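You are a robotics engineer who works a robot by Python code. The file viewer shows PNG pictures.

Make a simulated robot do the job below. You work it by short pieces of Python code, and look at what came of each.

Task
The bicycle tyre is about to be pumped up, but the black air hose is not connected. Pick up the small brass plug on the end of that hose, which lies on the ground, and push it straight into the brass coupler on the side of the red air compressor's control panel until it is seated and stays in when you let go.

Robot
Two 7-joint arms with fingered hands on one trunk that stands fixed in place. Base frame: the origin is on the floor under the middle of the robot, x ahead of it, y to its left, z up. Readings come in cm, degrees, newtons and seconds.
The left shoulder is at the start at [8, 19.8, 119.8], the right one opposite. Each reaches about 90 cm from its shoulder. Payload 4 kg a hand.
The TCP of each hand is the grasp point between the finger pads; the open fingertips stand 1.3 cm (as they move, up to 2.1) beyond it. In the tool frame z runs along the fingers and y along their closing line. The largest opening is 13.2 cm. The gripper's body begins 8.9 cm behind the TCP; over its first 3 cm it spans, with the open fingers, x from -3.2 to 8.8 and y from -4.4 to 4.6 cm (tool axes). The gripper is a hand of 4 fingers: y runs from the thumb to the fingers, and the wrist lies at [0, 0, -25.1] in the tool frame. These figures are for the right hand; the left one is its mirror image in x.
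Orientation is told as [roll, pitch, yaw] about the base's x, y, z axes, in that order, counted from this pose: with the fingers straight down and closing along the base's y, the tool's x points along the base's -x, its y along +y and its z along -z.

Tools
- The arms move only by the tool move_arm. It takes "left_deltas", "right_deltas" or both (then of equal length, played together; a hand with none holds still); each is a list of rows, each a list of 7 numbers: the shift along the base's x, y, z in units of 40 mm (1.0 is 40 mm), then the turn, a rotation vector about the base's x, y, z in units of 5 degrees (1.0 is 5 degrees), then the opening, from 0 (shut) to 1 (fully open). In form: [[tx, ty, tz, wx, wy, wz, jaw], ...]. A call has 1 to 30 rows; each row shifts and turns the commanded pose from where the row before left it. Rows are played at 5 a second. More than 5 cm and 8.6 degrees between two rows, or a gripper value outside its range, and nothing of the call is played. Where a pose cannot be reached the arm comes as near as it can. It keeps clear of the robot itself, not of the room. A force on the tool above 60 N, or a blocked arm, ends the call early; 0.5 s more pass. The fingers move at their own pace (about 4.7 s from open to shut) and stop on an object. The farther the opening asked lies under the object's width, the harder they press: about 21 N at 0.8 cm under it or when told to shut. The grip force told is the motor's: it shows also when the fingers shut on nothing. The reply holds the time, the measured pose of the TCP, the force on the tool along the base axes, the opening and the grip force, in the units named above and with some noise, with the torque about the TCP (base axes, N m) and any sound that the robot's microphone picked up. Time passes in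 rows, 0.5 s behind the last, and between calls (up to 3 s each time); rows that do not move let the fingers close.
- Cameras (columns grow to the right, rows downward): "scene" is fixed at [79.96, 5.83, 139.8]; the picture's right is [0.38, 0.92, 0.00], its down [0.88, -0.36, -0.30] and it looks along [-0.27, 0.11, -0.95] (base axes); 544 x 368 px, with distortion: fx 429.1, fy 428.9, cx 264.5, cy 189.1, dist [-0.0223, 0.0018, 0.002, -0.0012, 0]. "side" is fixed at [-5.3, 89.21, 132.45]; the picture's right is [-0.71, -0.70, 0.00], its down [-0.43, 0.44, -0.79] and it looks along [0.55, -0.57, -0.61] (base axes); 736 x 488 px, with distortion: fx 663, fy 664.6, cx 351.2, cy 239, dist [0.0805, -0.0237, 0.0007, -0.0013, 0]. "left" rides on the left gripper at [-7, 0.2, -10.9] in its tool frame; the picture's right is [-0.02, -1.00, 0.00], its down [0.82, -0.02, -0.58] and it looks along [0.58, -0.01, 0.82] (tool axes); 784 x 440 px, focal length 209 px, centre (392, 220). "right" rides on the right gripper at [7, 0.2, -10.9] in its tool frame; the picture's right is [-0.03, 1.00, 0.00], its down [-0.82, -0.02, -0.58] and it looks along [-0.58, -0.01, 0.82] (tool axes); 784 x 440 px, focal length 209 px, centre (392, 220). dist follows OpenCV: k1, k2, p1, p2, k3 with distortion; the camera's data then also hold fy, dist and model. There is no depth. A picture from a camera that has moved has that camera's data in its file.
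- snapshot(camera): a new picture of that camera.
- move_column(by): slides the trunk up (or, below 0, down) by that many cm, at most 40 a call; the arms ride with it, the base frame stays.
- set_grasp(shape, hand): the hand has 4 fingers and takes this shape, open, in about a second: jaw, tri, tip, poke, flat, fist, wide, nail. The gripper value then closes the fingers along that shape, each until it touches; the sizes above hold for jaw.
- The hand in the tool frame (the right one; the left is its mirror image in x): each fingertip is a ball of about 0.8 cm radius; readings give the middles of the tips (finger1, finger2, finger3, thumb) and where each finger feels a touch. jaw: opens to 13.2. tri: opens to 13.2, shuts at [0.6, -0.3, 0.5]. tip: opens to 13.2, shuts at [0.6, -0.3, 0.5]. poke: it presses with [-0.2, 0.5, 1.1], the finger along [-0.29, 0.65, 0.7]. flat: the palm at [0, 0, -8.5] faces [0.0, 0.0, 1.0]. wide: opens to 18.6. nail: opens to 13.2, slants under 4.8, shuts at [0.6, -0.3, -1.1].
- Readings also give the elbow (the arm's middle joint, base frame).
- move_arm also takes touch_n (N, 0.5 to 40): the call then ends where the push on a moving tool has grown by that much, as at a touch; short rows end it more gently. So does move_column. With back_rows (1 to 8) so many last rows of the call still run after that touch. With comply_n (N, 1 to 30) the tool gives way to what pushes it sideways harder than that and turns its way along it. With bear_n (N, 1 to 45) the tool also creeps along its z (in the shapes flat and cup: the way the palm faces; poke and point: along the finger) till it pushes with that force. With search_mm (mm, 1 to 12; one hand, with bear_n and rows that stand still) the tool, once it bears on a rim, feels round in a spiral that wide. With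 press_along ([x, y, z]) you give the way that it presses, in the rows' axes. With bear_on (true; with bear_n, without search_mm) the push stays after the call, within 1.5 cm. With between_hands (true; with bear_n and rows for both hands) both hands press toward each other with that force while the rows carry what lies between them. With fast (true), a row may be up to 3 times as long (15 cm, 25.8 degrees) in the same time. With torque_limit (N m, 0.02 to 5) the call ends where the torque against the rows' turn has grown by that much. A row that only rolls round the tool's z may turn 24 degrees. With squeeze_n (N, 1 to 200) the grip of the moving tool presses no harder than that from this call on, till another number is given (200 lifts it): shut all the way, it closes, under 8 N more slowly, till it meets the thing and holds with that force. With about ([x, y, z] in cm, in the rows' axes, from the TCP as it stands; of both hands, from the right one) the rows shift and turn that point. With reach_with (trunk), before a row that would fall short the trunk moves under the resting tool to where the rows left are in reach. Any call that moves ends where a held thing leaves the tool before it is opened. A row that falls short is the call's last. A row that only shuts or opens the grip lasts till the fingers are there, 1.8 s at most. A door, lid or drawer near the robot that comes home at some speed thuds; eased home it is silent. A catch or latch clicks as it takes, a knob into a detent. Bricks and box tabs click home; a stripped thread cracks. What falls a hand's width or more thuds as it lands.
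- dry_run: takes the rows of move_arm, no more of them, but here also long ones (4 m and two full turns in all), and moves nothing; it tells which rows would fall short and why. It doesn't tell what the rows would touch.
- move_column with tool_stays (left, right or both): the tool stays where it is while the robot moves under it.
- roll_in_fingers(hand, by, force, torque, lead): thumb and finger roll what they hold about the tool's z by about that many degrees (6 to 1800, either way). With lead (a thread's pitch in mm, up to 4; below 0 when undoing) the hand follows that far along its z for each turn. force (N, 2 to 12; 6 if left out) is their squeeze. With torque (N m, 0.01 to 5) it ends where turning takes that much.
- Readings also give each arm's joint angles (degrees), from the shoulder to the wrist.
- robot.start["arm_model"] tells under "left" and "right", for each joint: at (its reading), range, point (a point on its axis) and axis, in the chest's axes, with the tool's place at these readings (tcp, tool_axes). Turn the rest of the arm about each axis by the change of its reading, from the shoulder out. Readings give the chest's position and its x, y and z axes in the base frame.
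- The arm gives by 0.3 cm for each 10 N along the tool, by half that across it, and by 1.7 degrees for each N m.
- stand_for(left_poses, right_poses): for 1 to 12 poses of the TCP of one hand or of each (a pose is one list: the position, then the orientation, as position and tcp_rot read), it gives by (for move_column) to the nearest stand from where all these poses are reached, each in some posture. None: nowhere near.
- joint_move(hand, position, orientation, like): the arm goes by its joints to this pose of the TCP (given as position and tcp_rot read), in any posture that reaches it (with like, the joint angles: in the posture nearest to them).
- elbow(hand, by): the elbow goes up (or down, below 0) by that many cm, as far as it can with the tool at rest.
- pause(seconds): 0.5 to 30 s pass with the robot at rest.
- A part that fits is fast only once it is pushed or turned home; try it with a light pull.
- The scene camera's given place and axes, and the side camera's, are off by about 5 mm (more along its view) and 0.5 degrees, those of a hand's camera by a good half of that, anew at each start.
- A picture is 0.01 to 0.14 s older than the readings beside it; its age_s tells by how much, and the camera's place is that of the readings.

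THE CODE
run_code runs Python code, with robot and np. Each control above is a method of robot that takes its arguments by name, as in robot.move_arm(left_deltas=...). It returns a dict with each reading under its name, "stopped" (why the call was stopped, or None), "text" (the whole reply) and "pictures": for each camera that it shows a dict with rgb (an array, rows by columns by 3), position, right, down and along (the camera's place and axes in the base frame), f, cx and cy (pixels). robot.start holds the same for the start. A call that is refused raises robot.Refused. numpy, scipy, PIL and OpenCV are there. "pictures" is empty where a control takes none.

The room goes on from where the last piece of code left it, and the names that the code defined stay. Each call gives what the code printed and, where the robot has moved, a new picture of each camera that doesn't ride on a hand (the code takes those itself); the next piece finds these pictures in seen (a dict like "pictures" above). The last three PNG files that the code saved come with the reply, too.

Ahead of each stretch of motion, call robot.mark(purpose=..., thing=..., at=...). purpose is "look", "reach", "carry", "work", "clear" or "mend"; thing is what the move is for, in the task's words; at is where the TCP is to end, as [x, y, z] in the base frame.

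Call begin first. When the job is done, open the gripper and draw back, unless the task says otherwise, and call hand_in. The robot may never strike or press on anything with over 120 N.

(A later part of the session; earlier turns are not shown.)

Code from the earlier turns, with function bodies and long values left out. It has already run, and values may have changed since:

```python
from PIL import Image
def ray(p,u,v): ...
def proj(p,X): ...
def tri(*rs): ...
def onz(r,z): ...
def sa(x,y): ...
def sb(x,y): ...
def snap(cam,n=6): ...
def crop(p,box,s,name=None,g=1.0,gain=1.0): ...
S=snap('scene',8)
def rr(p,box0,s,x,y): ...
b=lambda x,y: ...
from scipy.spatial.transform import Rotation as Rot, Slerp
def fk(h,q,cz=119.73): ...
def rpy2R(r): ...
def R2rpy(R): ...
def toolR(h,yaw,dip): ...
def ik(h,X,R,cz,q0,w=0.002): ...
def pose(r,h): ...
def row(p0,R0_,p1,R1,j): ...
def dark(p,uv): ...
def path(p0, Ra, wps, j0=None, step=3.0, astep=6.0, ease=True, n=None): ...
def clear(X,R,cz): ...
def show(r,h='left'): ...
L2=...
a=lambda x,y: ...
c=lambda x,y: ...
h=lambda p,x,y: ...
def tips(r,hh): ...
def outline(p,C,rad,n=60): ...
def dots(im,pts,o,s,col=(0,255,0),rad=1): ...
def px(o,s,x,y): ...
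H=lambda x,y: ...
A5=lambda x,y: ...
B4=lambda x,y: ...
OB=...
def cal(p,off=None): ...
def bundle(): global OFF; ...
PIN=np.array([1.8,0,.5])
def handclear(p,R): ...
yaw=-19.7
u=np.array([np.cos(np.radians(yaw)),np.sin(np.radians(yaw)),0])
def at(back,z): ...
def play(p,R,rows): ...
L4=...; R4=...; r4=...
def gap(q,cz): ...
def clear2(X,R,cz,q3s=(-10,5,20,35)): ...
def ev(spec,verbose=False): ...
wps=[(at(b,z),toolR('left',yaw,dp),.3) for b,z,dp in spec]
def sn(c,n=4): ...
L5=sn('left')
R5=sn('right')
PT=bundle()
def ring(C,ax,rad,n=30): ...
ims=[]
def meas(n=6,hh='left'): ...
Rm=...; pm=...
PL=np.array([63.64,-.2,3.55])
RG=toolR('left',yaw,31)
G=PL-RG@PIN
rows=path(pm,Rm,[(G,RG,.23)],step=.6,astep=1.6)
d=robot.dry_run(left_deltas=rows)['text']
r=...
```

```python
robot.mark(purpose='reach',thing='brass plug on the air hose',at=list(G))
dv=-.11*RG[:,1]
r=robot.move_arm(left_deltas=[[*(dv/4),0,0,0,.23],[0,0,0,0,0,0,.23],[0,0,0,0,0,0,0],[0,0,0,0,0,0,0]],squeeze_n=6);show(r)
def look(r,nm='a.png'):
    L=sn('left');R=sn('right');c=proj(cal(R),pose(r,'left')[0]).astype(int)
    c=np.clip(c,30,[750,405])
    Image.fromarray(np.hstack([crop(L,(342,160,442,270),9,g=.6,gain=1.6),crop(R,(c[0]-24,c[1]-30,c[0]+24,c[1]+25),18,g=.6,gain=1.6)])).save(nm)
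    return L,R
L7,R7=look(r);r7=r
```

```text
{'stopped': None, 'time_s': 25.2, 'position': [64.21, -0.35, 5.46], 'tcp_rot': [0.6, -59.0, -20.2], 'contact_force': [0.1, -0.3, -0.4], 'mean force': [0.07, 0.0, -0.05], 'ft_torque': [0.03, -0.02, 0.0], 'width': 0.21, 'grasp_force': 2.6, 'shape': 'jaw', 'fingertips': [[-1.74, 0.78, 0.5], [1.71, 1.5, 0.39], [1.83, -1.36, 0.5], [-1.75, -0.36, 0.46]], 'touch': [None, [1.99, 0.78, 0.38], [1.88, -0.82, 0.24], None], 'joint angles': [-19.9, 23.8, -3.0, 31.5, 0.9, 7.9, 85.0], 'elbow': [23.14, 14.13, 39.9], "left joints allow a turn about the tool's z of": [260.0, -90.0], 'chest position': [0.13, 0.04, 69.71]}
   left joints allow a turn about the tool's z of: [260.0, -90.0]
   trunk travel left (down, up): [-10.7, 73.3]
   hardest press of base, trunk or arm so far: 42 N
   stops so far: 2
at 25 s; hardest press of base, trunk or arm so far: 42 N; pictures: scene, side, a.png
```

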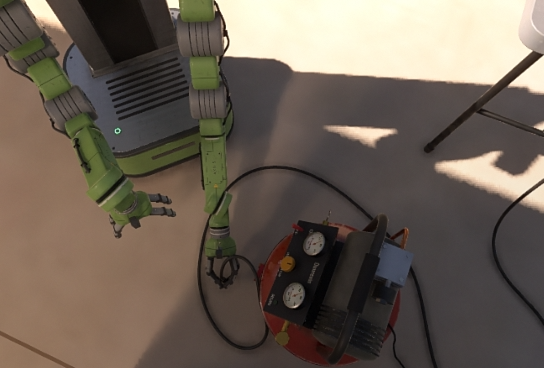

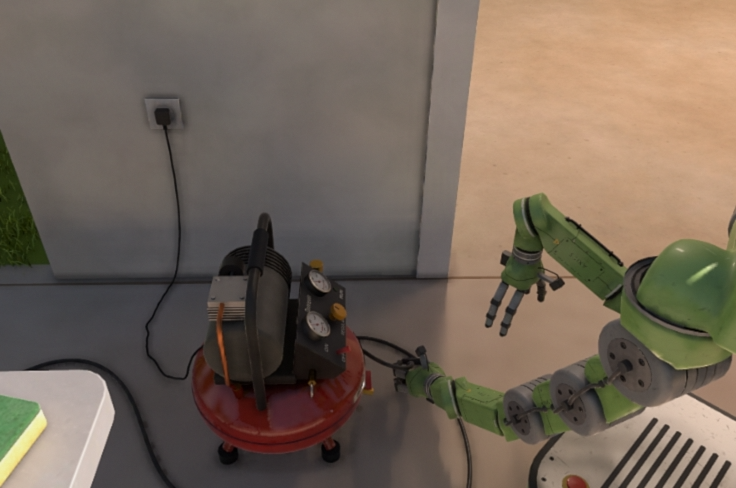

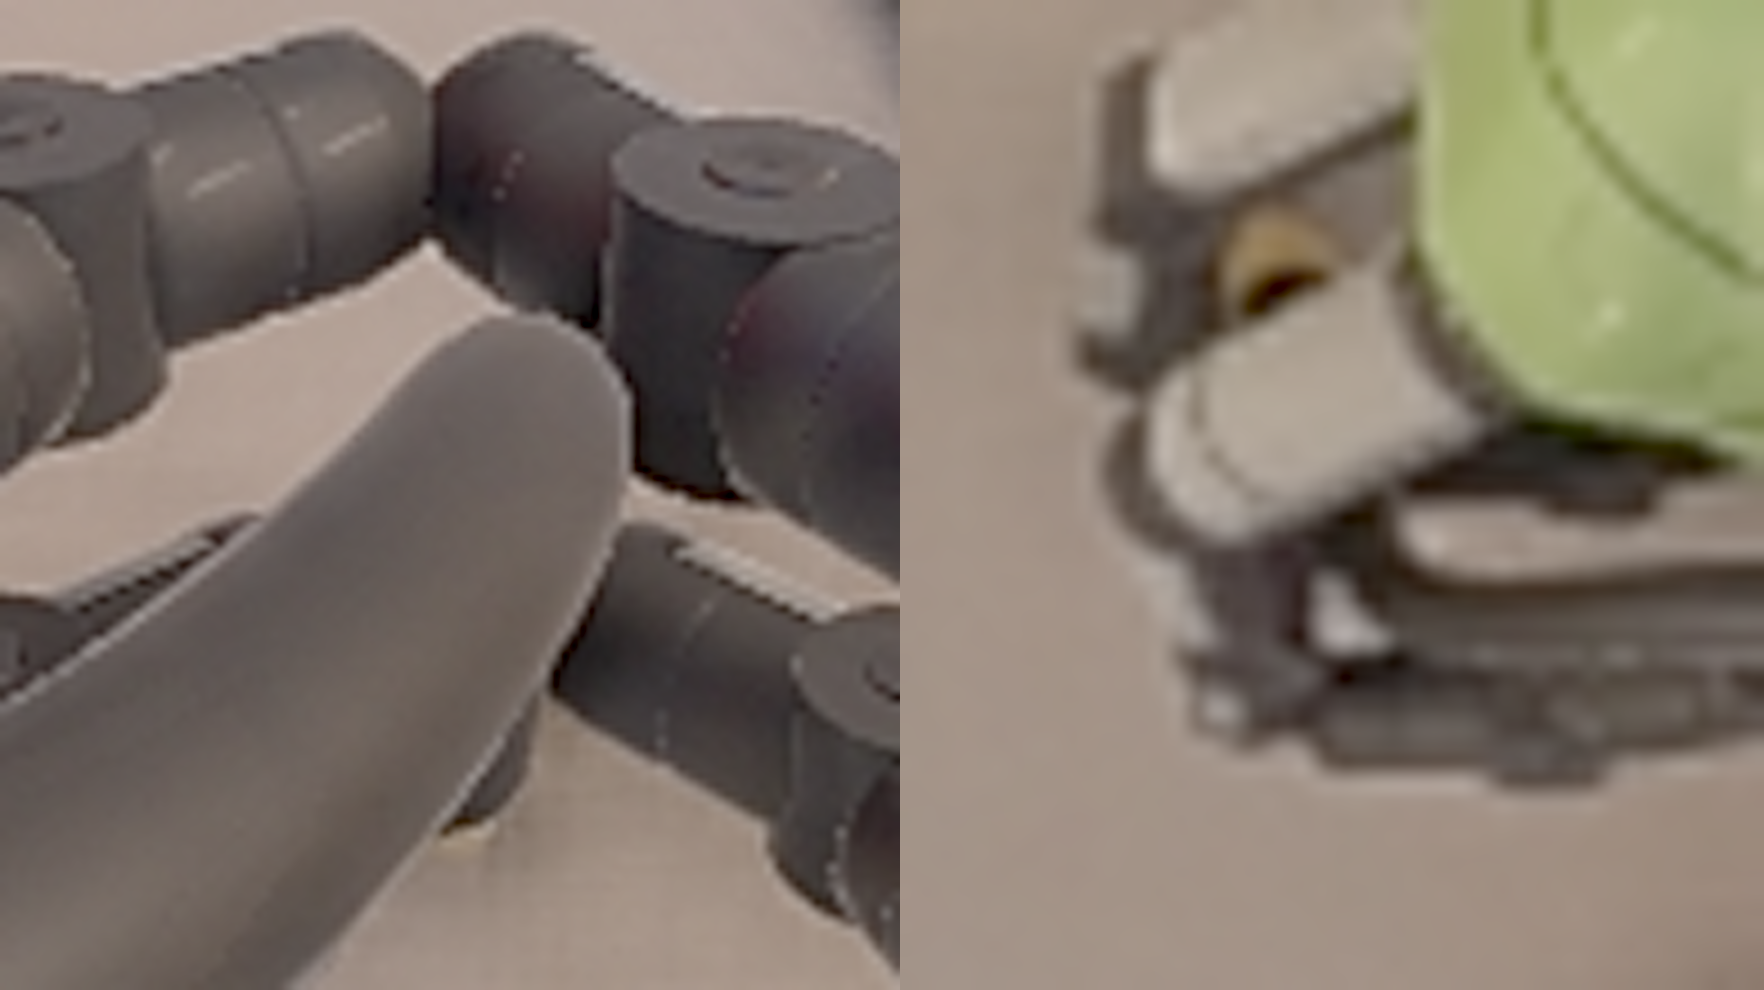

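```python
r=robot.move_arm(left_deltas=[[0,0,0,0,0,0,0]]*3,squeeze_n=25);show(r)
L8,R8=look(r);r8=r
```

```text
{'stopped': None, 'time_s': 26.0, 'position': [64.21, -0.35, 5.46], 'tcp_rot': [0.6, -59.0, -20.2], 'contact_force': [0.0, -0.1, 0.7], 'mean force': [0.17, 0.06, -0.34], 'ft_torque': [-0.03, 0.0, 0.01], 'width': 0.13, 'grasp_force': 3.3, 'shape': 'jaw', 'fingertips': [[-1.74, 0.78, 0.5], [1.71, 1.5, 0.39], [1.83, -1.36, 0.5], [-1.75, -0.36, 0.46]], 'touch': [None, [1.95, 0.81, 0.43], [1.86, -0.79, 0.4], None], 'joint angles': [-19.9, 23.8, -3.0, 31.5, 0.9, 7.9, 85.0], 'elbow': [23.14, 14.13, 39.9], "left joints allow a turn about the tool's z of": [260.0, -90.0], 'chest position': [0.13, 0.04, 69.71]}
   left joints allow a turn about the tool's z of: [260.0, -90.0]
   trunk travel left (down, up): [-10.7, 73.3]
   hardest press of base, trunk or arm so far: 42 N
   stops so far: 2
at 26 s; hardest press of base, trunk or arm so far: 42 N; pictures: scene, side, a.png
```

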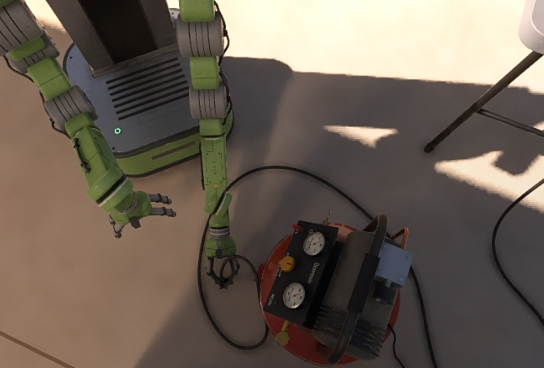

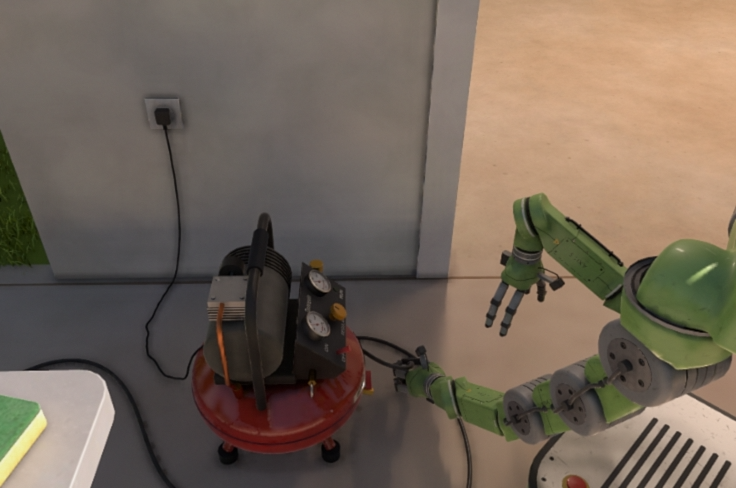

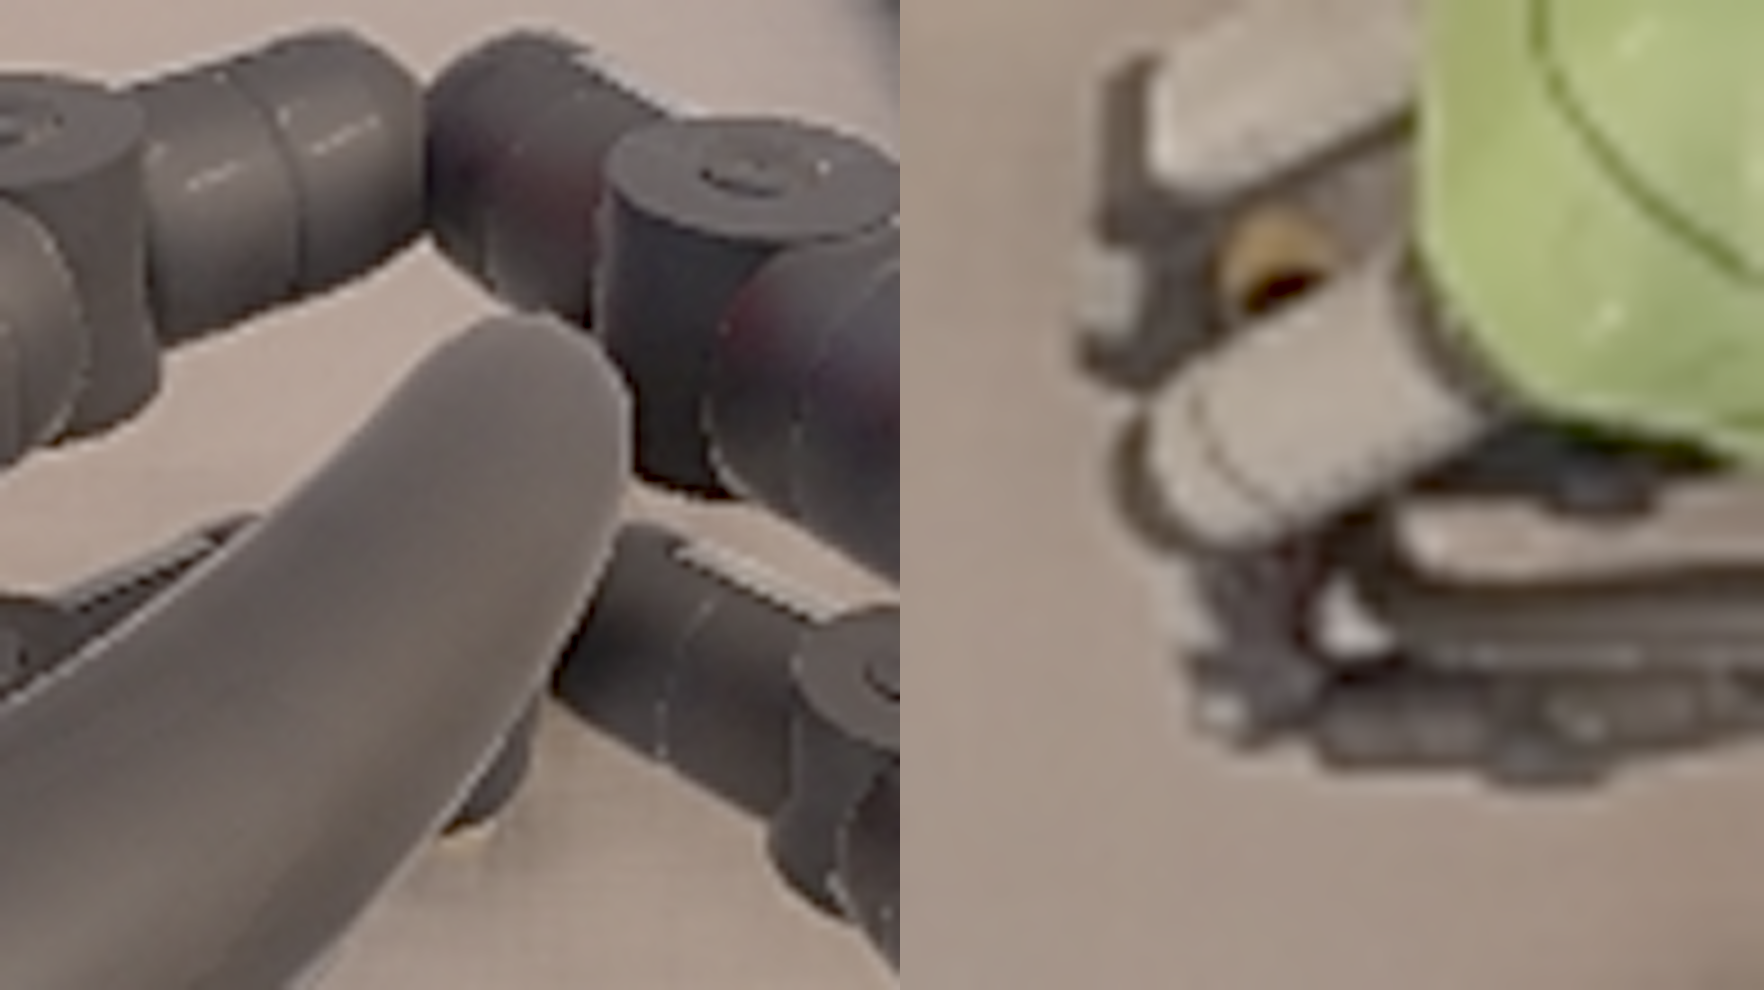

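```python
r=robot.move_arm(left_deltas=[[0,0,0,0,0,0,0]]*3,squeeze_n=200);show(r)
L8,R8=look(r);r8=r
```

```text
{'stopped': None, 'time_s': 26.7, 'position': [64.21, -0.35, 5.46], 'tcp_rot': [0.6, -59.0, -20.2], 'contact_force': [0.9, -0.4, -0.3], 'mean force': [-0.11, -0.36, -0.07], 'ft_torque': [-0.01, 0.02, 0.02], 'width': 0.28, 'grasp_force': 2.8, 'shape': 'jaw', 'fingertips': [[-1.74, 0.78, 0.5], [1.71, 1.5, 0.39], [1.83, -1.36, 0.5], [-1.75, -0.36, 0.46]], 'touch': [None, [2.0, 0.78, 0.4], [1.94, -0.84, 0.33], None], 'joint angles': [-19.9, 23.8, -3.0, 31.5, 0.9, 7.9, 85.0], 'elbow': [23.14, 14.13, 39.9], "left joints allow a turn about the tool's z of": [260.0, -90.0], 'chest position': [0.13, 0.04, 69.71]}
   left joints allow a turn about the tool's z of: [260.0, -90.0]
   trunk travel left (down, up): [-10.7, 73.3]
   hardest press of base, trunk or arm so far: 42 N
   stops so far: 2
at 27 s; hardest press of base, trunk or arm so far: 42 N; pictures: scene, side, a.png
```

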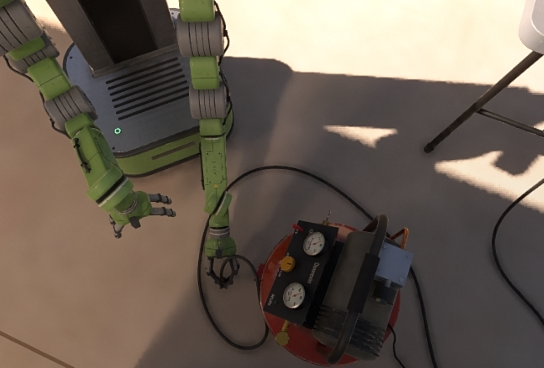

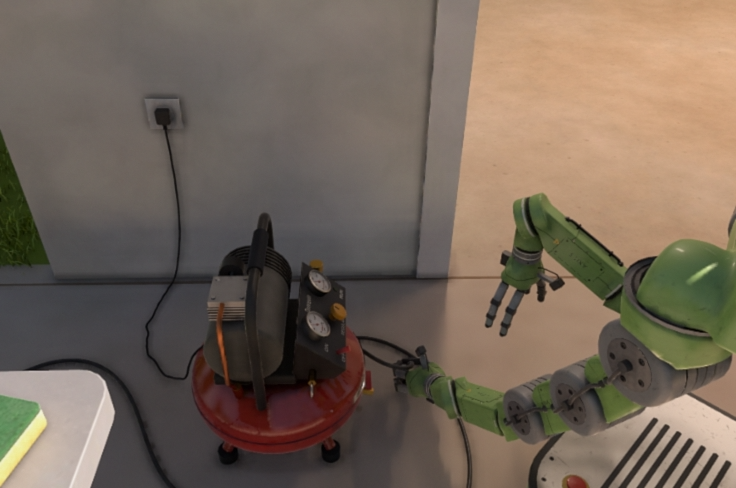

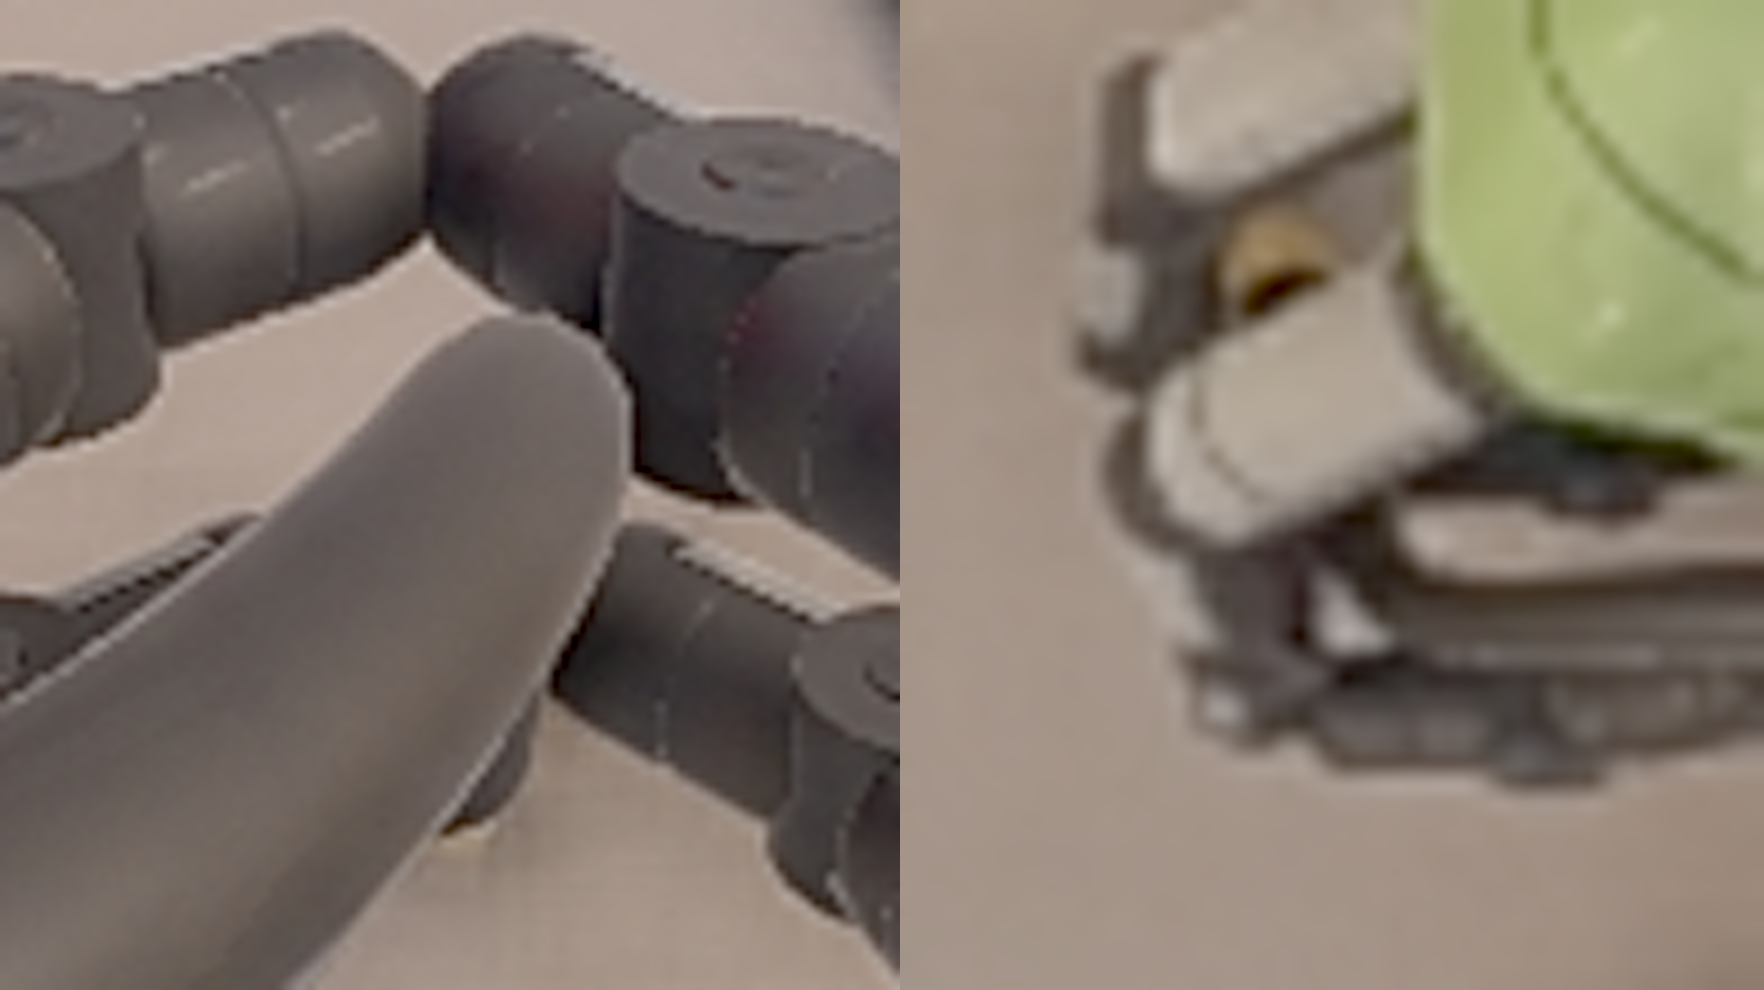

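```python
crop(L8,(0,0,784,440),2,'a.png',g=.7,gain=1.3)
S8=sn('scene');D8=sn('side')
Image.fromarray(np.hstack([crop(S8,(185,215,255,300),11,g=.6,gain=1.5),crop(D8,(375,330,455,415),11,g=.6,gain=1.5)])).save('b.png')
pg,Rg=pose(r,'left')
for dz in [0,2,4,6,9,12,16,20,25,30]:
    print(dz,[clear2(pg+f*u+[0,0,dz],Rg,69.7,(-5,10))[0] for f in (0,1.5,3)])
```

```text
0 [[8.6, 10.5], [None, None], [None, None]]
2 [[7.2, 8.0], [9.0, 10.1], [11.7, None]]
4 [[6.7, 7.3], [8.1, 8.8], [9.9, 10.7]]
6 [[6.6, 7.1], [7.8, 8.4], [9.2, 9.9]]
9 [[6.9, 7.4], [7.9, 8.3], [9.1, 9.5]]
12 [[7.6, 8.0], [8.4, 8.8], [9.4, 9.8]]
16 [[8.7, 9.1], [9.4, 9.7], [10.2, 10.6]]
20 [[10.0, 10.4], [10.6, 11.0], [11.2, 11.6]]
25 [[11.7, 12.1], [12.0, 12.4], [12.4, 12.9]]
30 [[12.2, 12.7], [12.6, 13.1], [13.1, 13.6]]
at 27 s; hardest press of base, trunk or arm so far: 42 N; pictures: a.png, b.png
```

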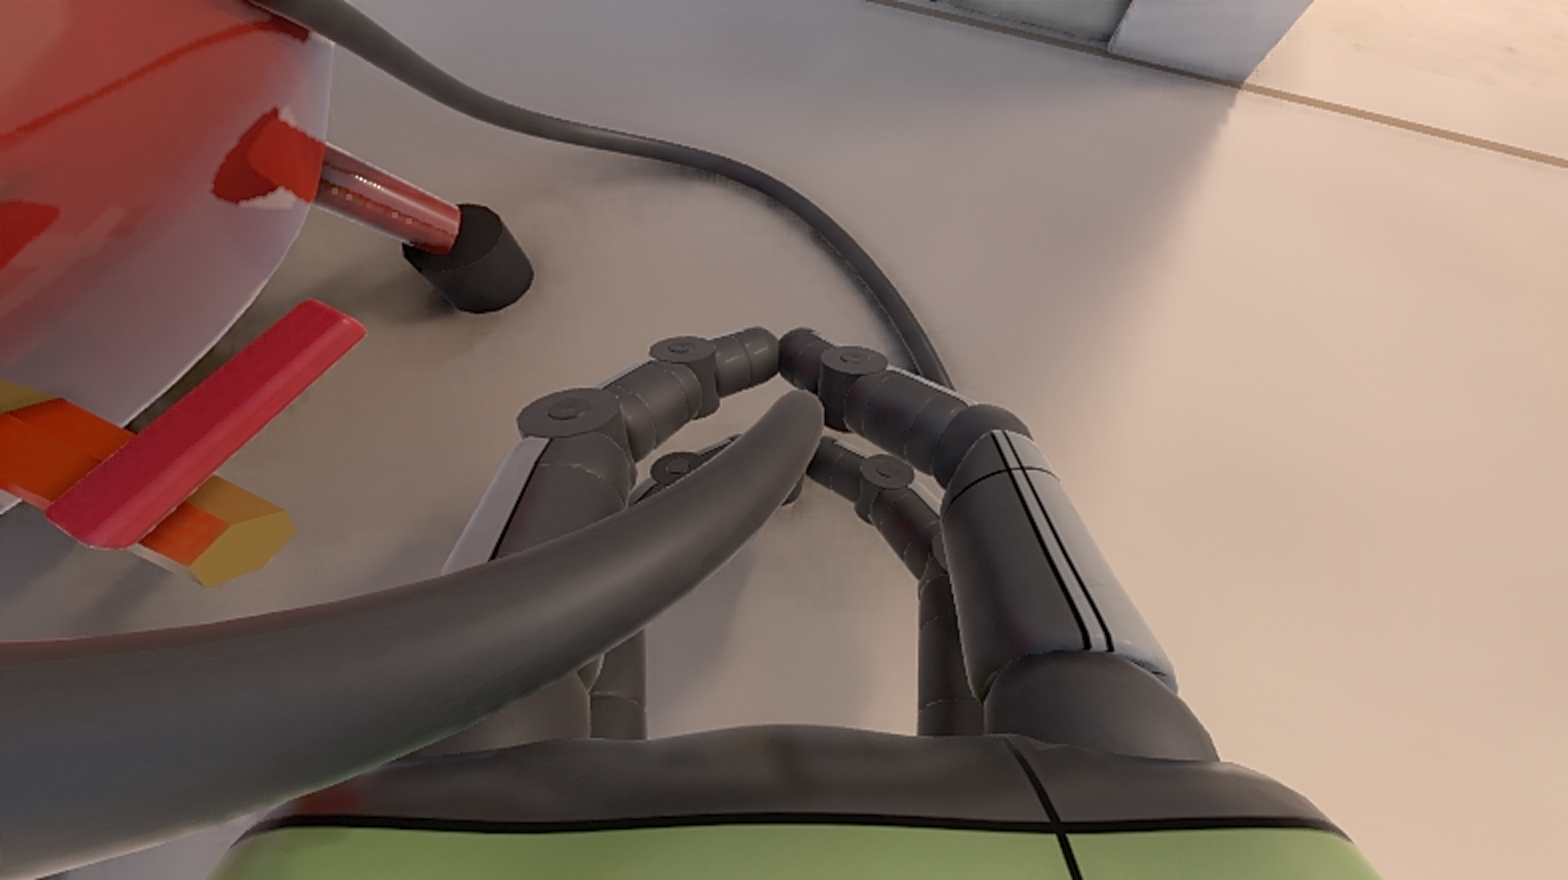

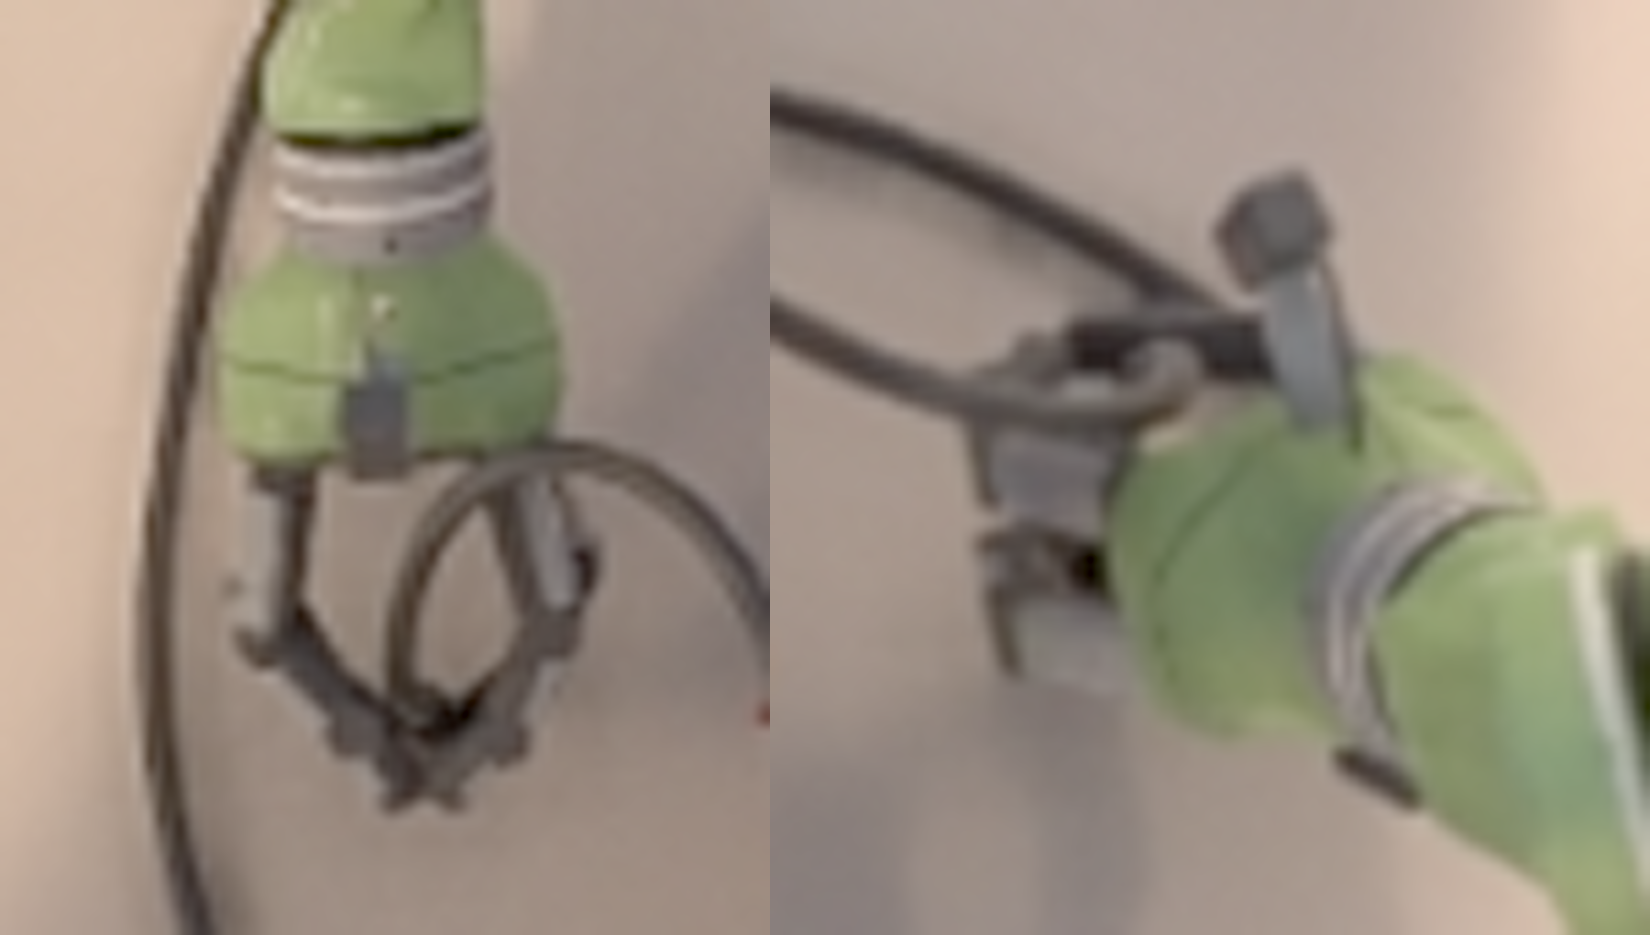

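```python
T=pg+1.5*u+[0,0,6]
rows=path(pg,Rg,[(pg+[0,0,1.2],Rg,0),(T,Rg,0)],step=.8)
print(robot.dry_run(left_deltas=rows)['text'])
robot.mark(purpose='carry',thing='brass plug on the air hose',at=list(T))
r=robot.move_arm(left_deltas=rows,squeeze_n=200);show(r)
L9,R9=look(r);r9=r
S9=sn('scene');D9=sn('side')
Image.fromarray(np.hstack([crop(S9,(185,215,255,300),11,g=.6,gain=1.5),crop(D9,(365,320,445,405),11,g=.6,gain=1.5)])).save('b.png')
```

```text
every row is in reach
left fingertips at the last pose, as now bent (base frame): [[67.1, -0.6, 12.7], [65.5, 0.6, 9.6], [64.6, -2.1, 9.6], [66.7, -1.7, 12.7]]
{'stopped': None, 'time_s': 29.2, 'position': [65.48, -0.85, 11.36], 'tcp_rot': [0.6, -59.0, -20.2], 'contact_force': [-0.3, -0.2, 0.9], 'ft_torque': [0.04, -0.01, 0.02], 'width': 0.27, 'grasp_force': 3.0, 'shape': 'jaw', 'fingertips': [[-1.78, 0.9, 0.48], [1.71, 1.5, 0.39], [1.83, -1.36, 0.5], [-1.75, -0.36, 0.46]], 'touch': [None, [1.9, 0.8, 0.38], [1.9, -0.73, 0.31], None], 'joint angles': [-19.8, 10.4, 11.9, 45.1, 0.5, -9.5, 94.0], 'elbow': [19.97, 15.22, 39.37], "left joints allow a turn about the tool's z of": [360.0, -80.0], 'chest position': [0.15, -0.07, 70.1]}
   left joints allow a turn about the tool's z of: [360.0, -80.0]
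   trunk travel left (down, up): [-11.0, 73.0]
   hardest press of base, trunk or arm so far: 42 N
   stops so far: 2
at 29 s; hardest press of base, trunk or arm so far: 42 N; pictures: scene, side, a.png, b.png
```

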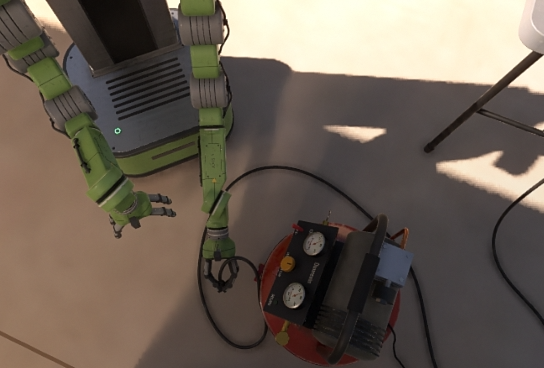

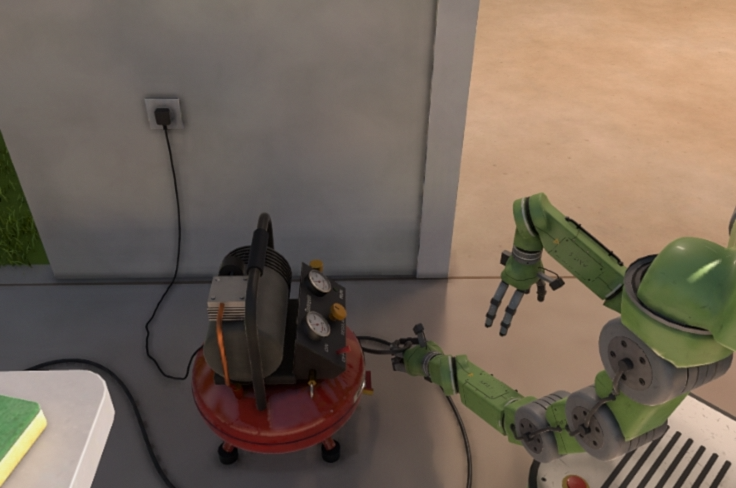

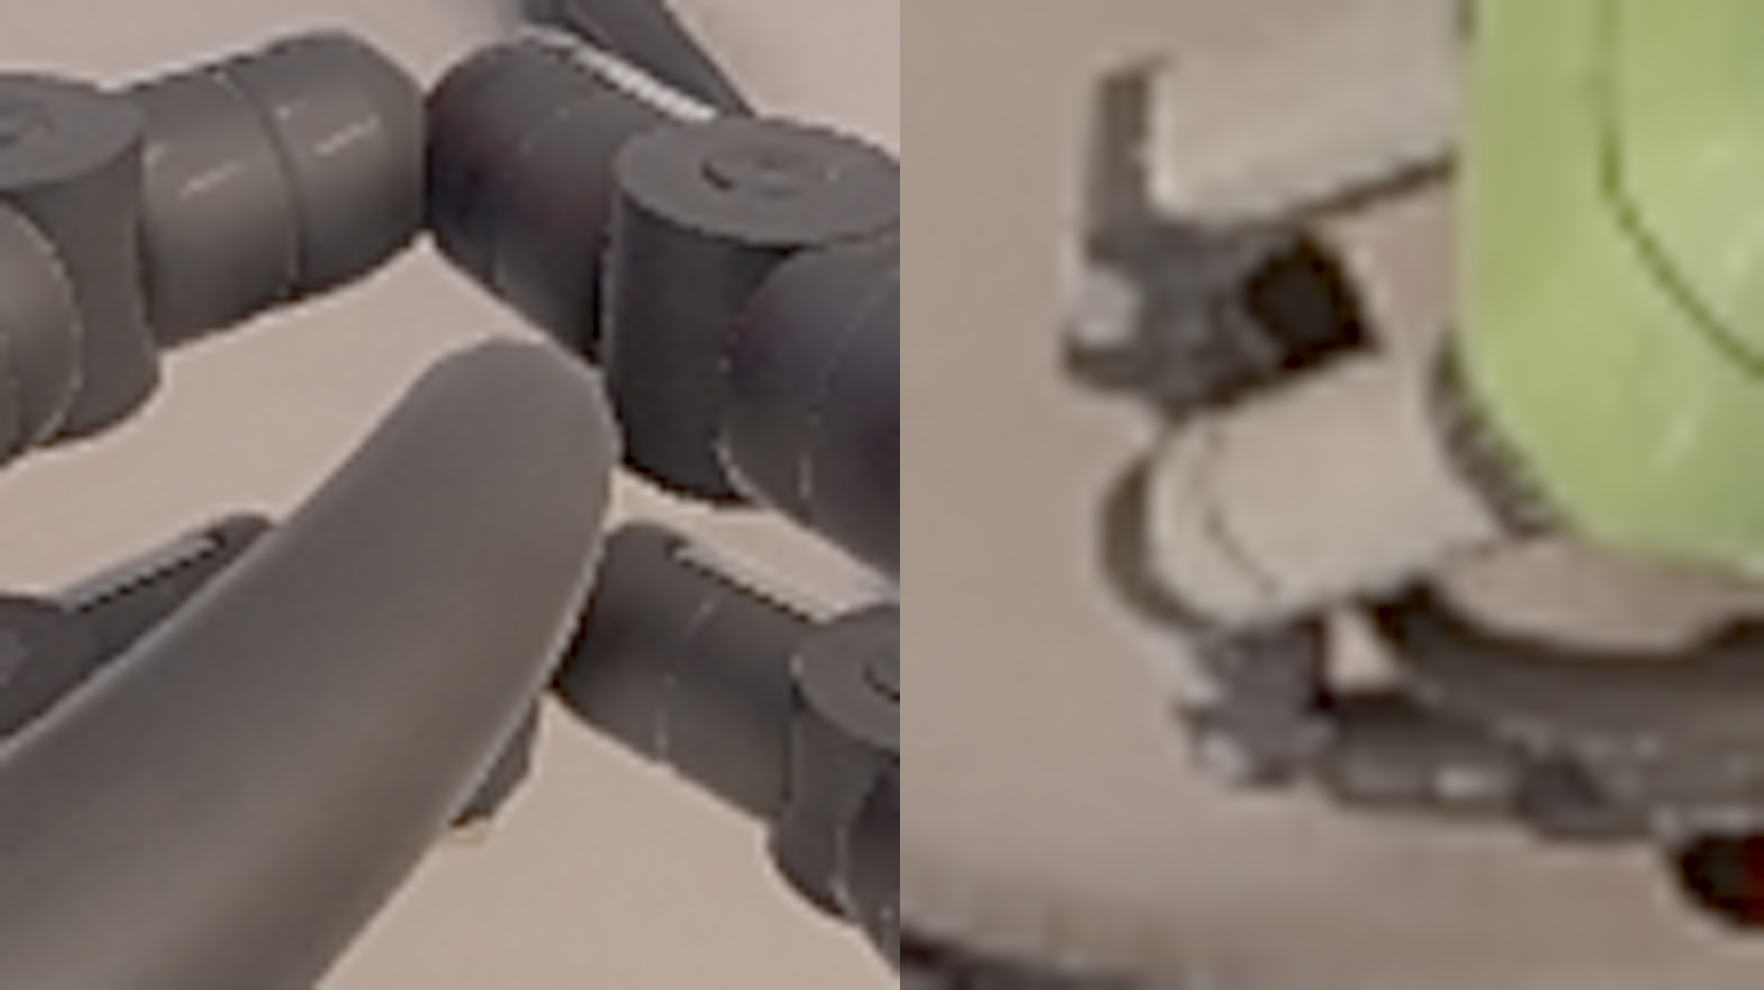

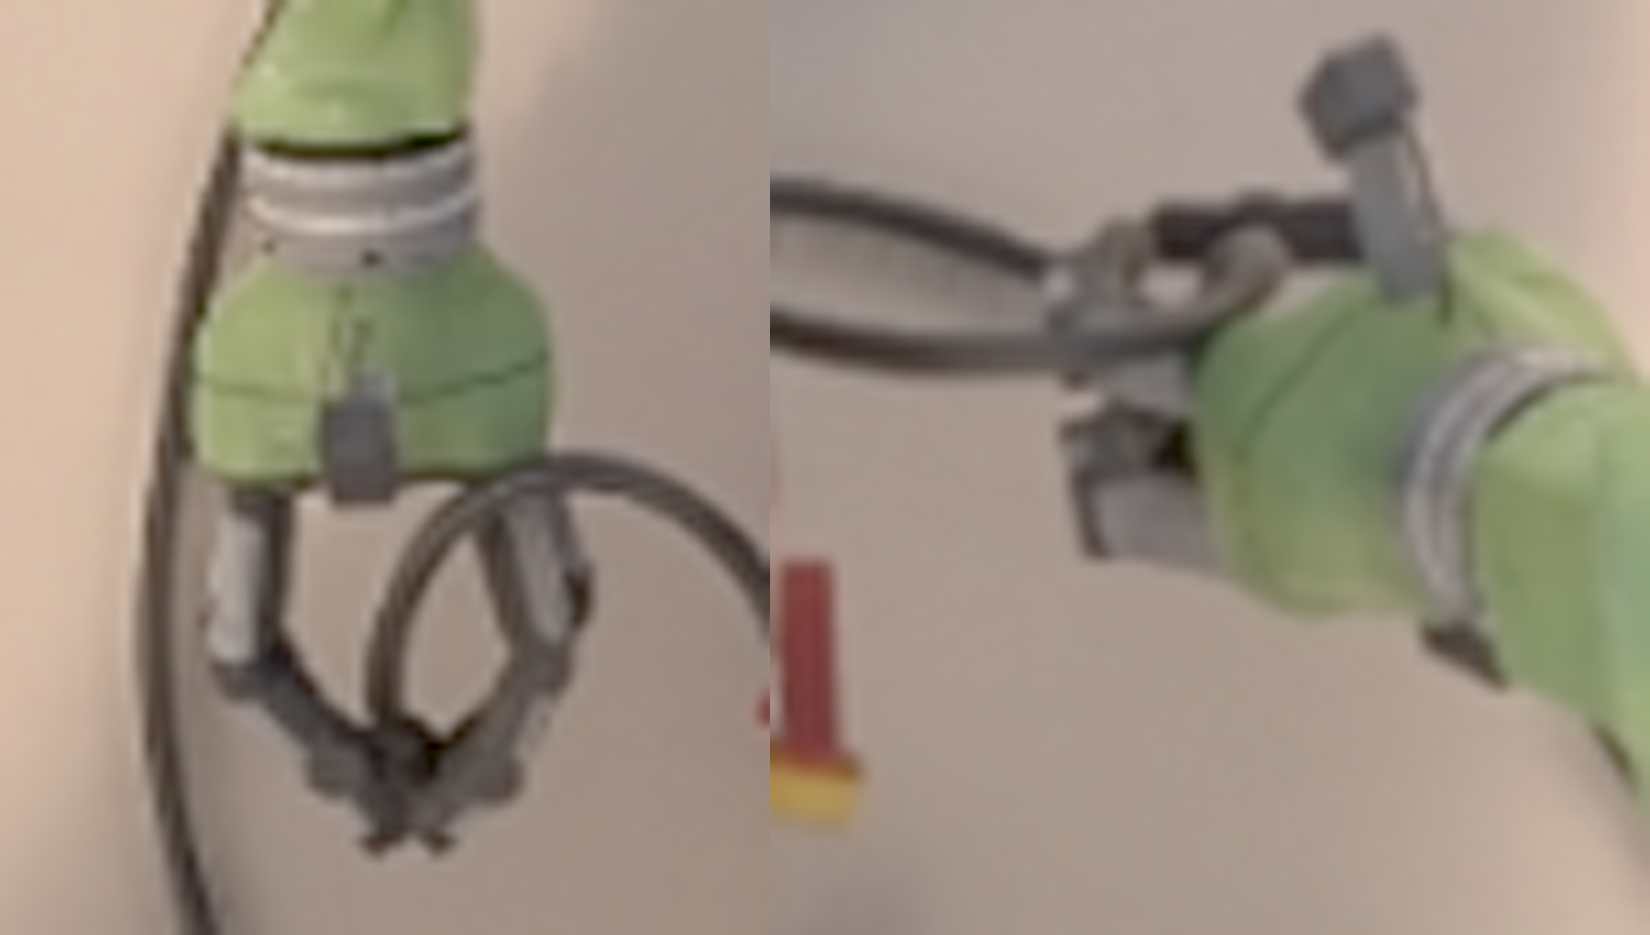

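```python
e1=(PT['c2']-PT['c1']);e1[2]=0;e1/=np.linalg.norm(e1);es=PT['c3']-PT['c2'];nn=np.cross(e1,es);nn/=np.linalg.norm(nn);print(e1,nn)
ENV=[PT['c2']-e1*a_+es*b_ for a_ in np.linspace(0,24.6,50) for b_ in np.linspace(0,1,25)]
for c_,rad,hh in ((PT['g2']+.3*nn,3.0,2.5),(PT['knob'],1.8,3)):
    for k in np.linspace(0,hh,5):
        for q_ in (rad,rad*.6,rad*.2): ENV+=ring(c_-k*nn,nn,q_)
ENV=np.array(ENV)
def envclear(p,R,wide=0):
    Q=(ENV-p)@R
    d=np.linalg.norm(np.maximum(np.maximum(np.array([-3.4,-4.6,-16])-Q,Q-np.array([3.4,4.6,-8.7])),0),axis=1).min();o=[d]
    for sy in(1,):
        seg=np.vstack([np.linspace([1.8,2.9*sy,-8.7],[1.8,(4.2+wide)*sy,-3],8),np.linspace([1.8,(4.2+wide)*sy,-3],[1.8,(1.45+wide)*sy,.5],8)])
        o.append(np.linalg.norm(Q[:,None]-seg,axis=2).min()-1.2)
    o.append(np.linalg.norm(Q[:,None]-np.linspace([0,0,-16],[0,0,-28],8),axis=2).min()-4.5)
    return np.round(o,1)
PIN=np.array([1.88,0,.38]);CP=PT['coupler'].copy()
Rz=lambda a_: Rot.from_euler('z',a_,degrees=True).as_matrix()
p1,Rb=pose(r,'left')
for dy in [10,20,25,30,35,40,45,50]:
    R_=Rz(dy)@Rb;X=CP+[0,0,1.6]-R_@PIN
    print(dy,envclear(X,R_),envclear(X,R_,1),clear2(X,R_,70.1)[1])
```

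```text
[ 0.70952428 -0.70468099  0.        ] [-0.47357302 -0.4768279   0.74051587]
10 [ 1.2 -1.   5.9] [ 1.2 -0.9  5.9] 60.6
20 [ 2.2 -0.6  7. ] [ 2.2 -0.9  7. ] 60.9
25 [ 2.8 -0.4  7.5] [ 2.8 -1.   7.5] 61.3
30 [ 3.3 -0.3  8. ] [ 3.3 -0.9  8. ] 61.9
35 [ 3.8 -0.   8.4] [ 3.8 -0.7  8.4] 62.7
40 [4.3 0.1 8.9] [ 4.3 -0.5  8.9] 63.7
45 [4.8 0.3 9.4] [ 4.8 -0.4  9.4] 64.9
50 [5.4 0.5 9.9] [ 5.4 -0.2  9.9] 66.1
at 29 s; hardest press of base, trunk or arm so far: 42 N; pictures: none, as the robot has not moved
```

```python
Lc=cal(L8);pp,RR=pose(r8,'left')
def intool(p,uv,x,pp=pp,RR=RR):
    o,d=ray(cal(p),*uv);o=(o-pp)@RR;d=d@RR;return (o+d*(x-o[0])/d[0]).round(2)
for nm,uv,x in [('UL mid',H(568,410),-2.8),('UL mid outer',H(517,415),-2.8),('UL dist',H(682,348),-2.7),('LL dist',H(678,468),.9),('LR dist',H(887,470),.9),('LR mid inner',H(930,552),.8)]: print(nm,intool(L8,uv,x))
print('wider',intool(L4,H(493,421),-2.8,*pose(r4,'left')),intool(L4,H(438,428),-2.8,*pose(r4,'left')))
im=crop(L2,(170,50,330,170),8,g=.6,gain=1.5);dots(im,[proj(cal(L2),X) for X in ENV],(170,50),8);Image.fromarray(im).save('a.png')
im=crop(S,(255,270,325,355),12,g=.6,gain=1.5);dots(im,[proj(cal(S),X) for X in ENV],(255,270),12);Image.fromarray(im).save('b.png')
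```

```text
UL mid [-2.8   3.7  -4.48]
UL mid outer [-2.8   4.45 -4.66]
UL dist [-2.7   2.37 -1.55]
LL dist [ 0.9   2.93 -1.44]
LR dist [ 0.9  -2.92 -1.41]
LR mid inner [ 0.8  -3.24 -4.4 ]
wider [-2.8   4.85 -4.4 ] [-2.8   5.59 -4.63]
at 29 s; hardest press of base, trunk or arm so far: 42 N; pictures: a.png, b.png
```

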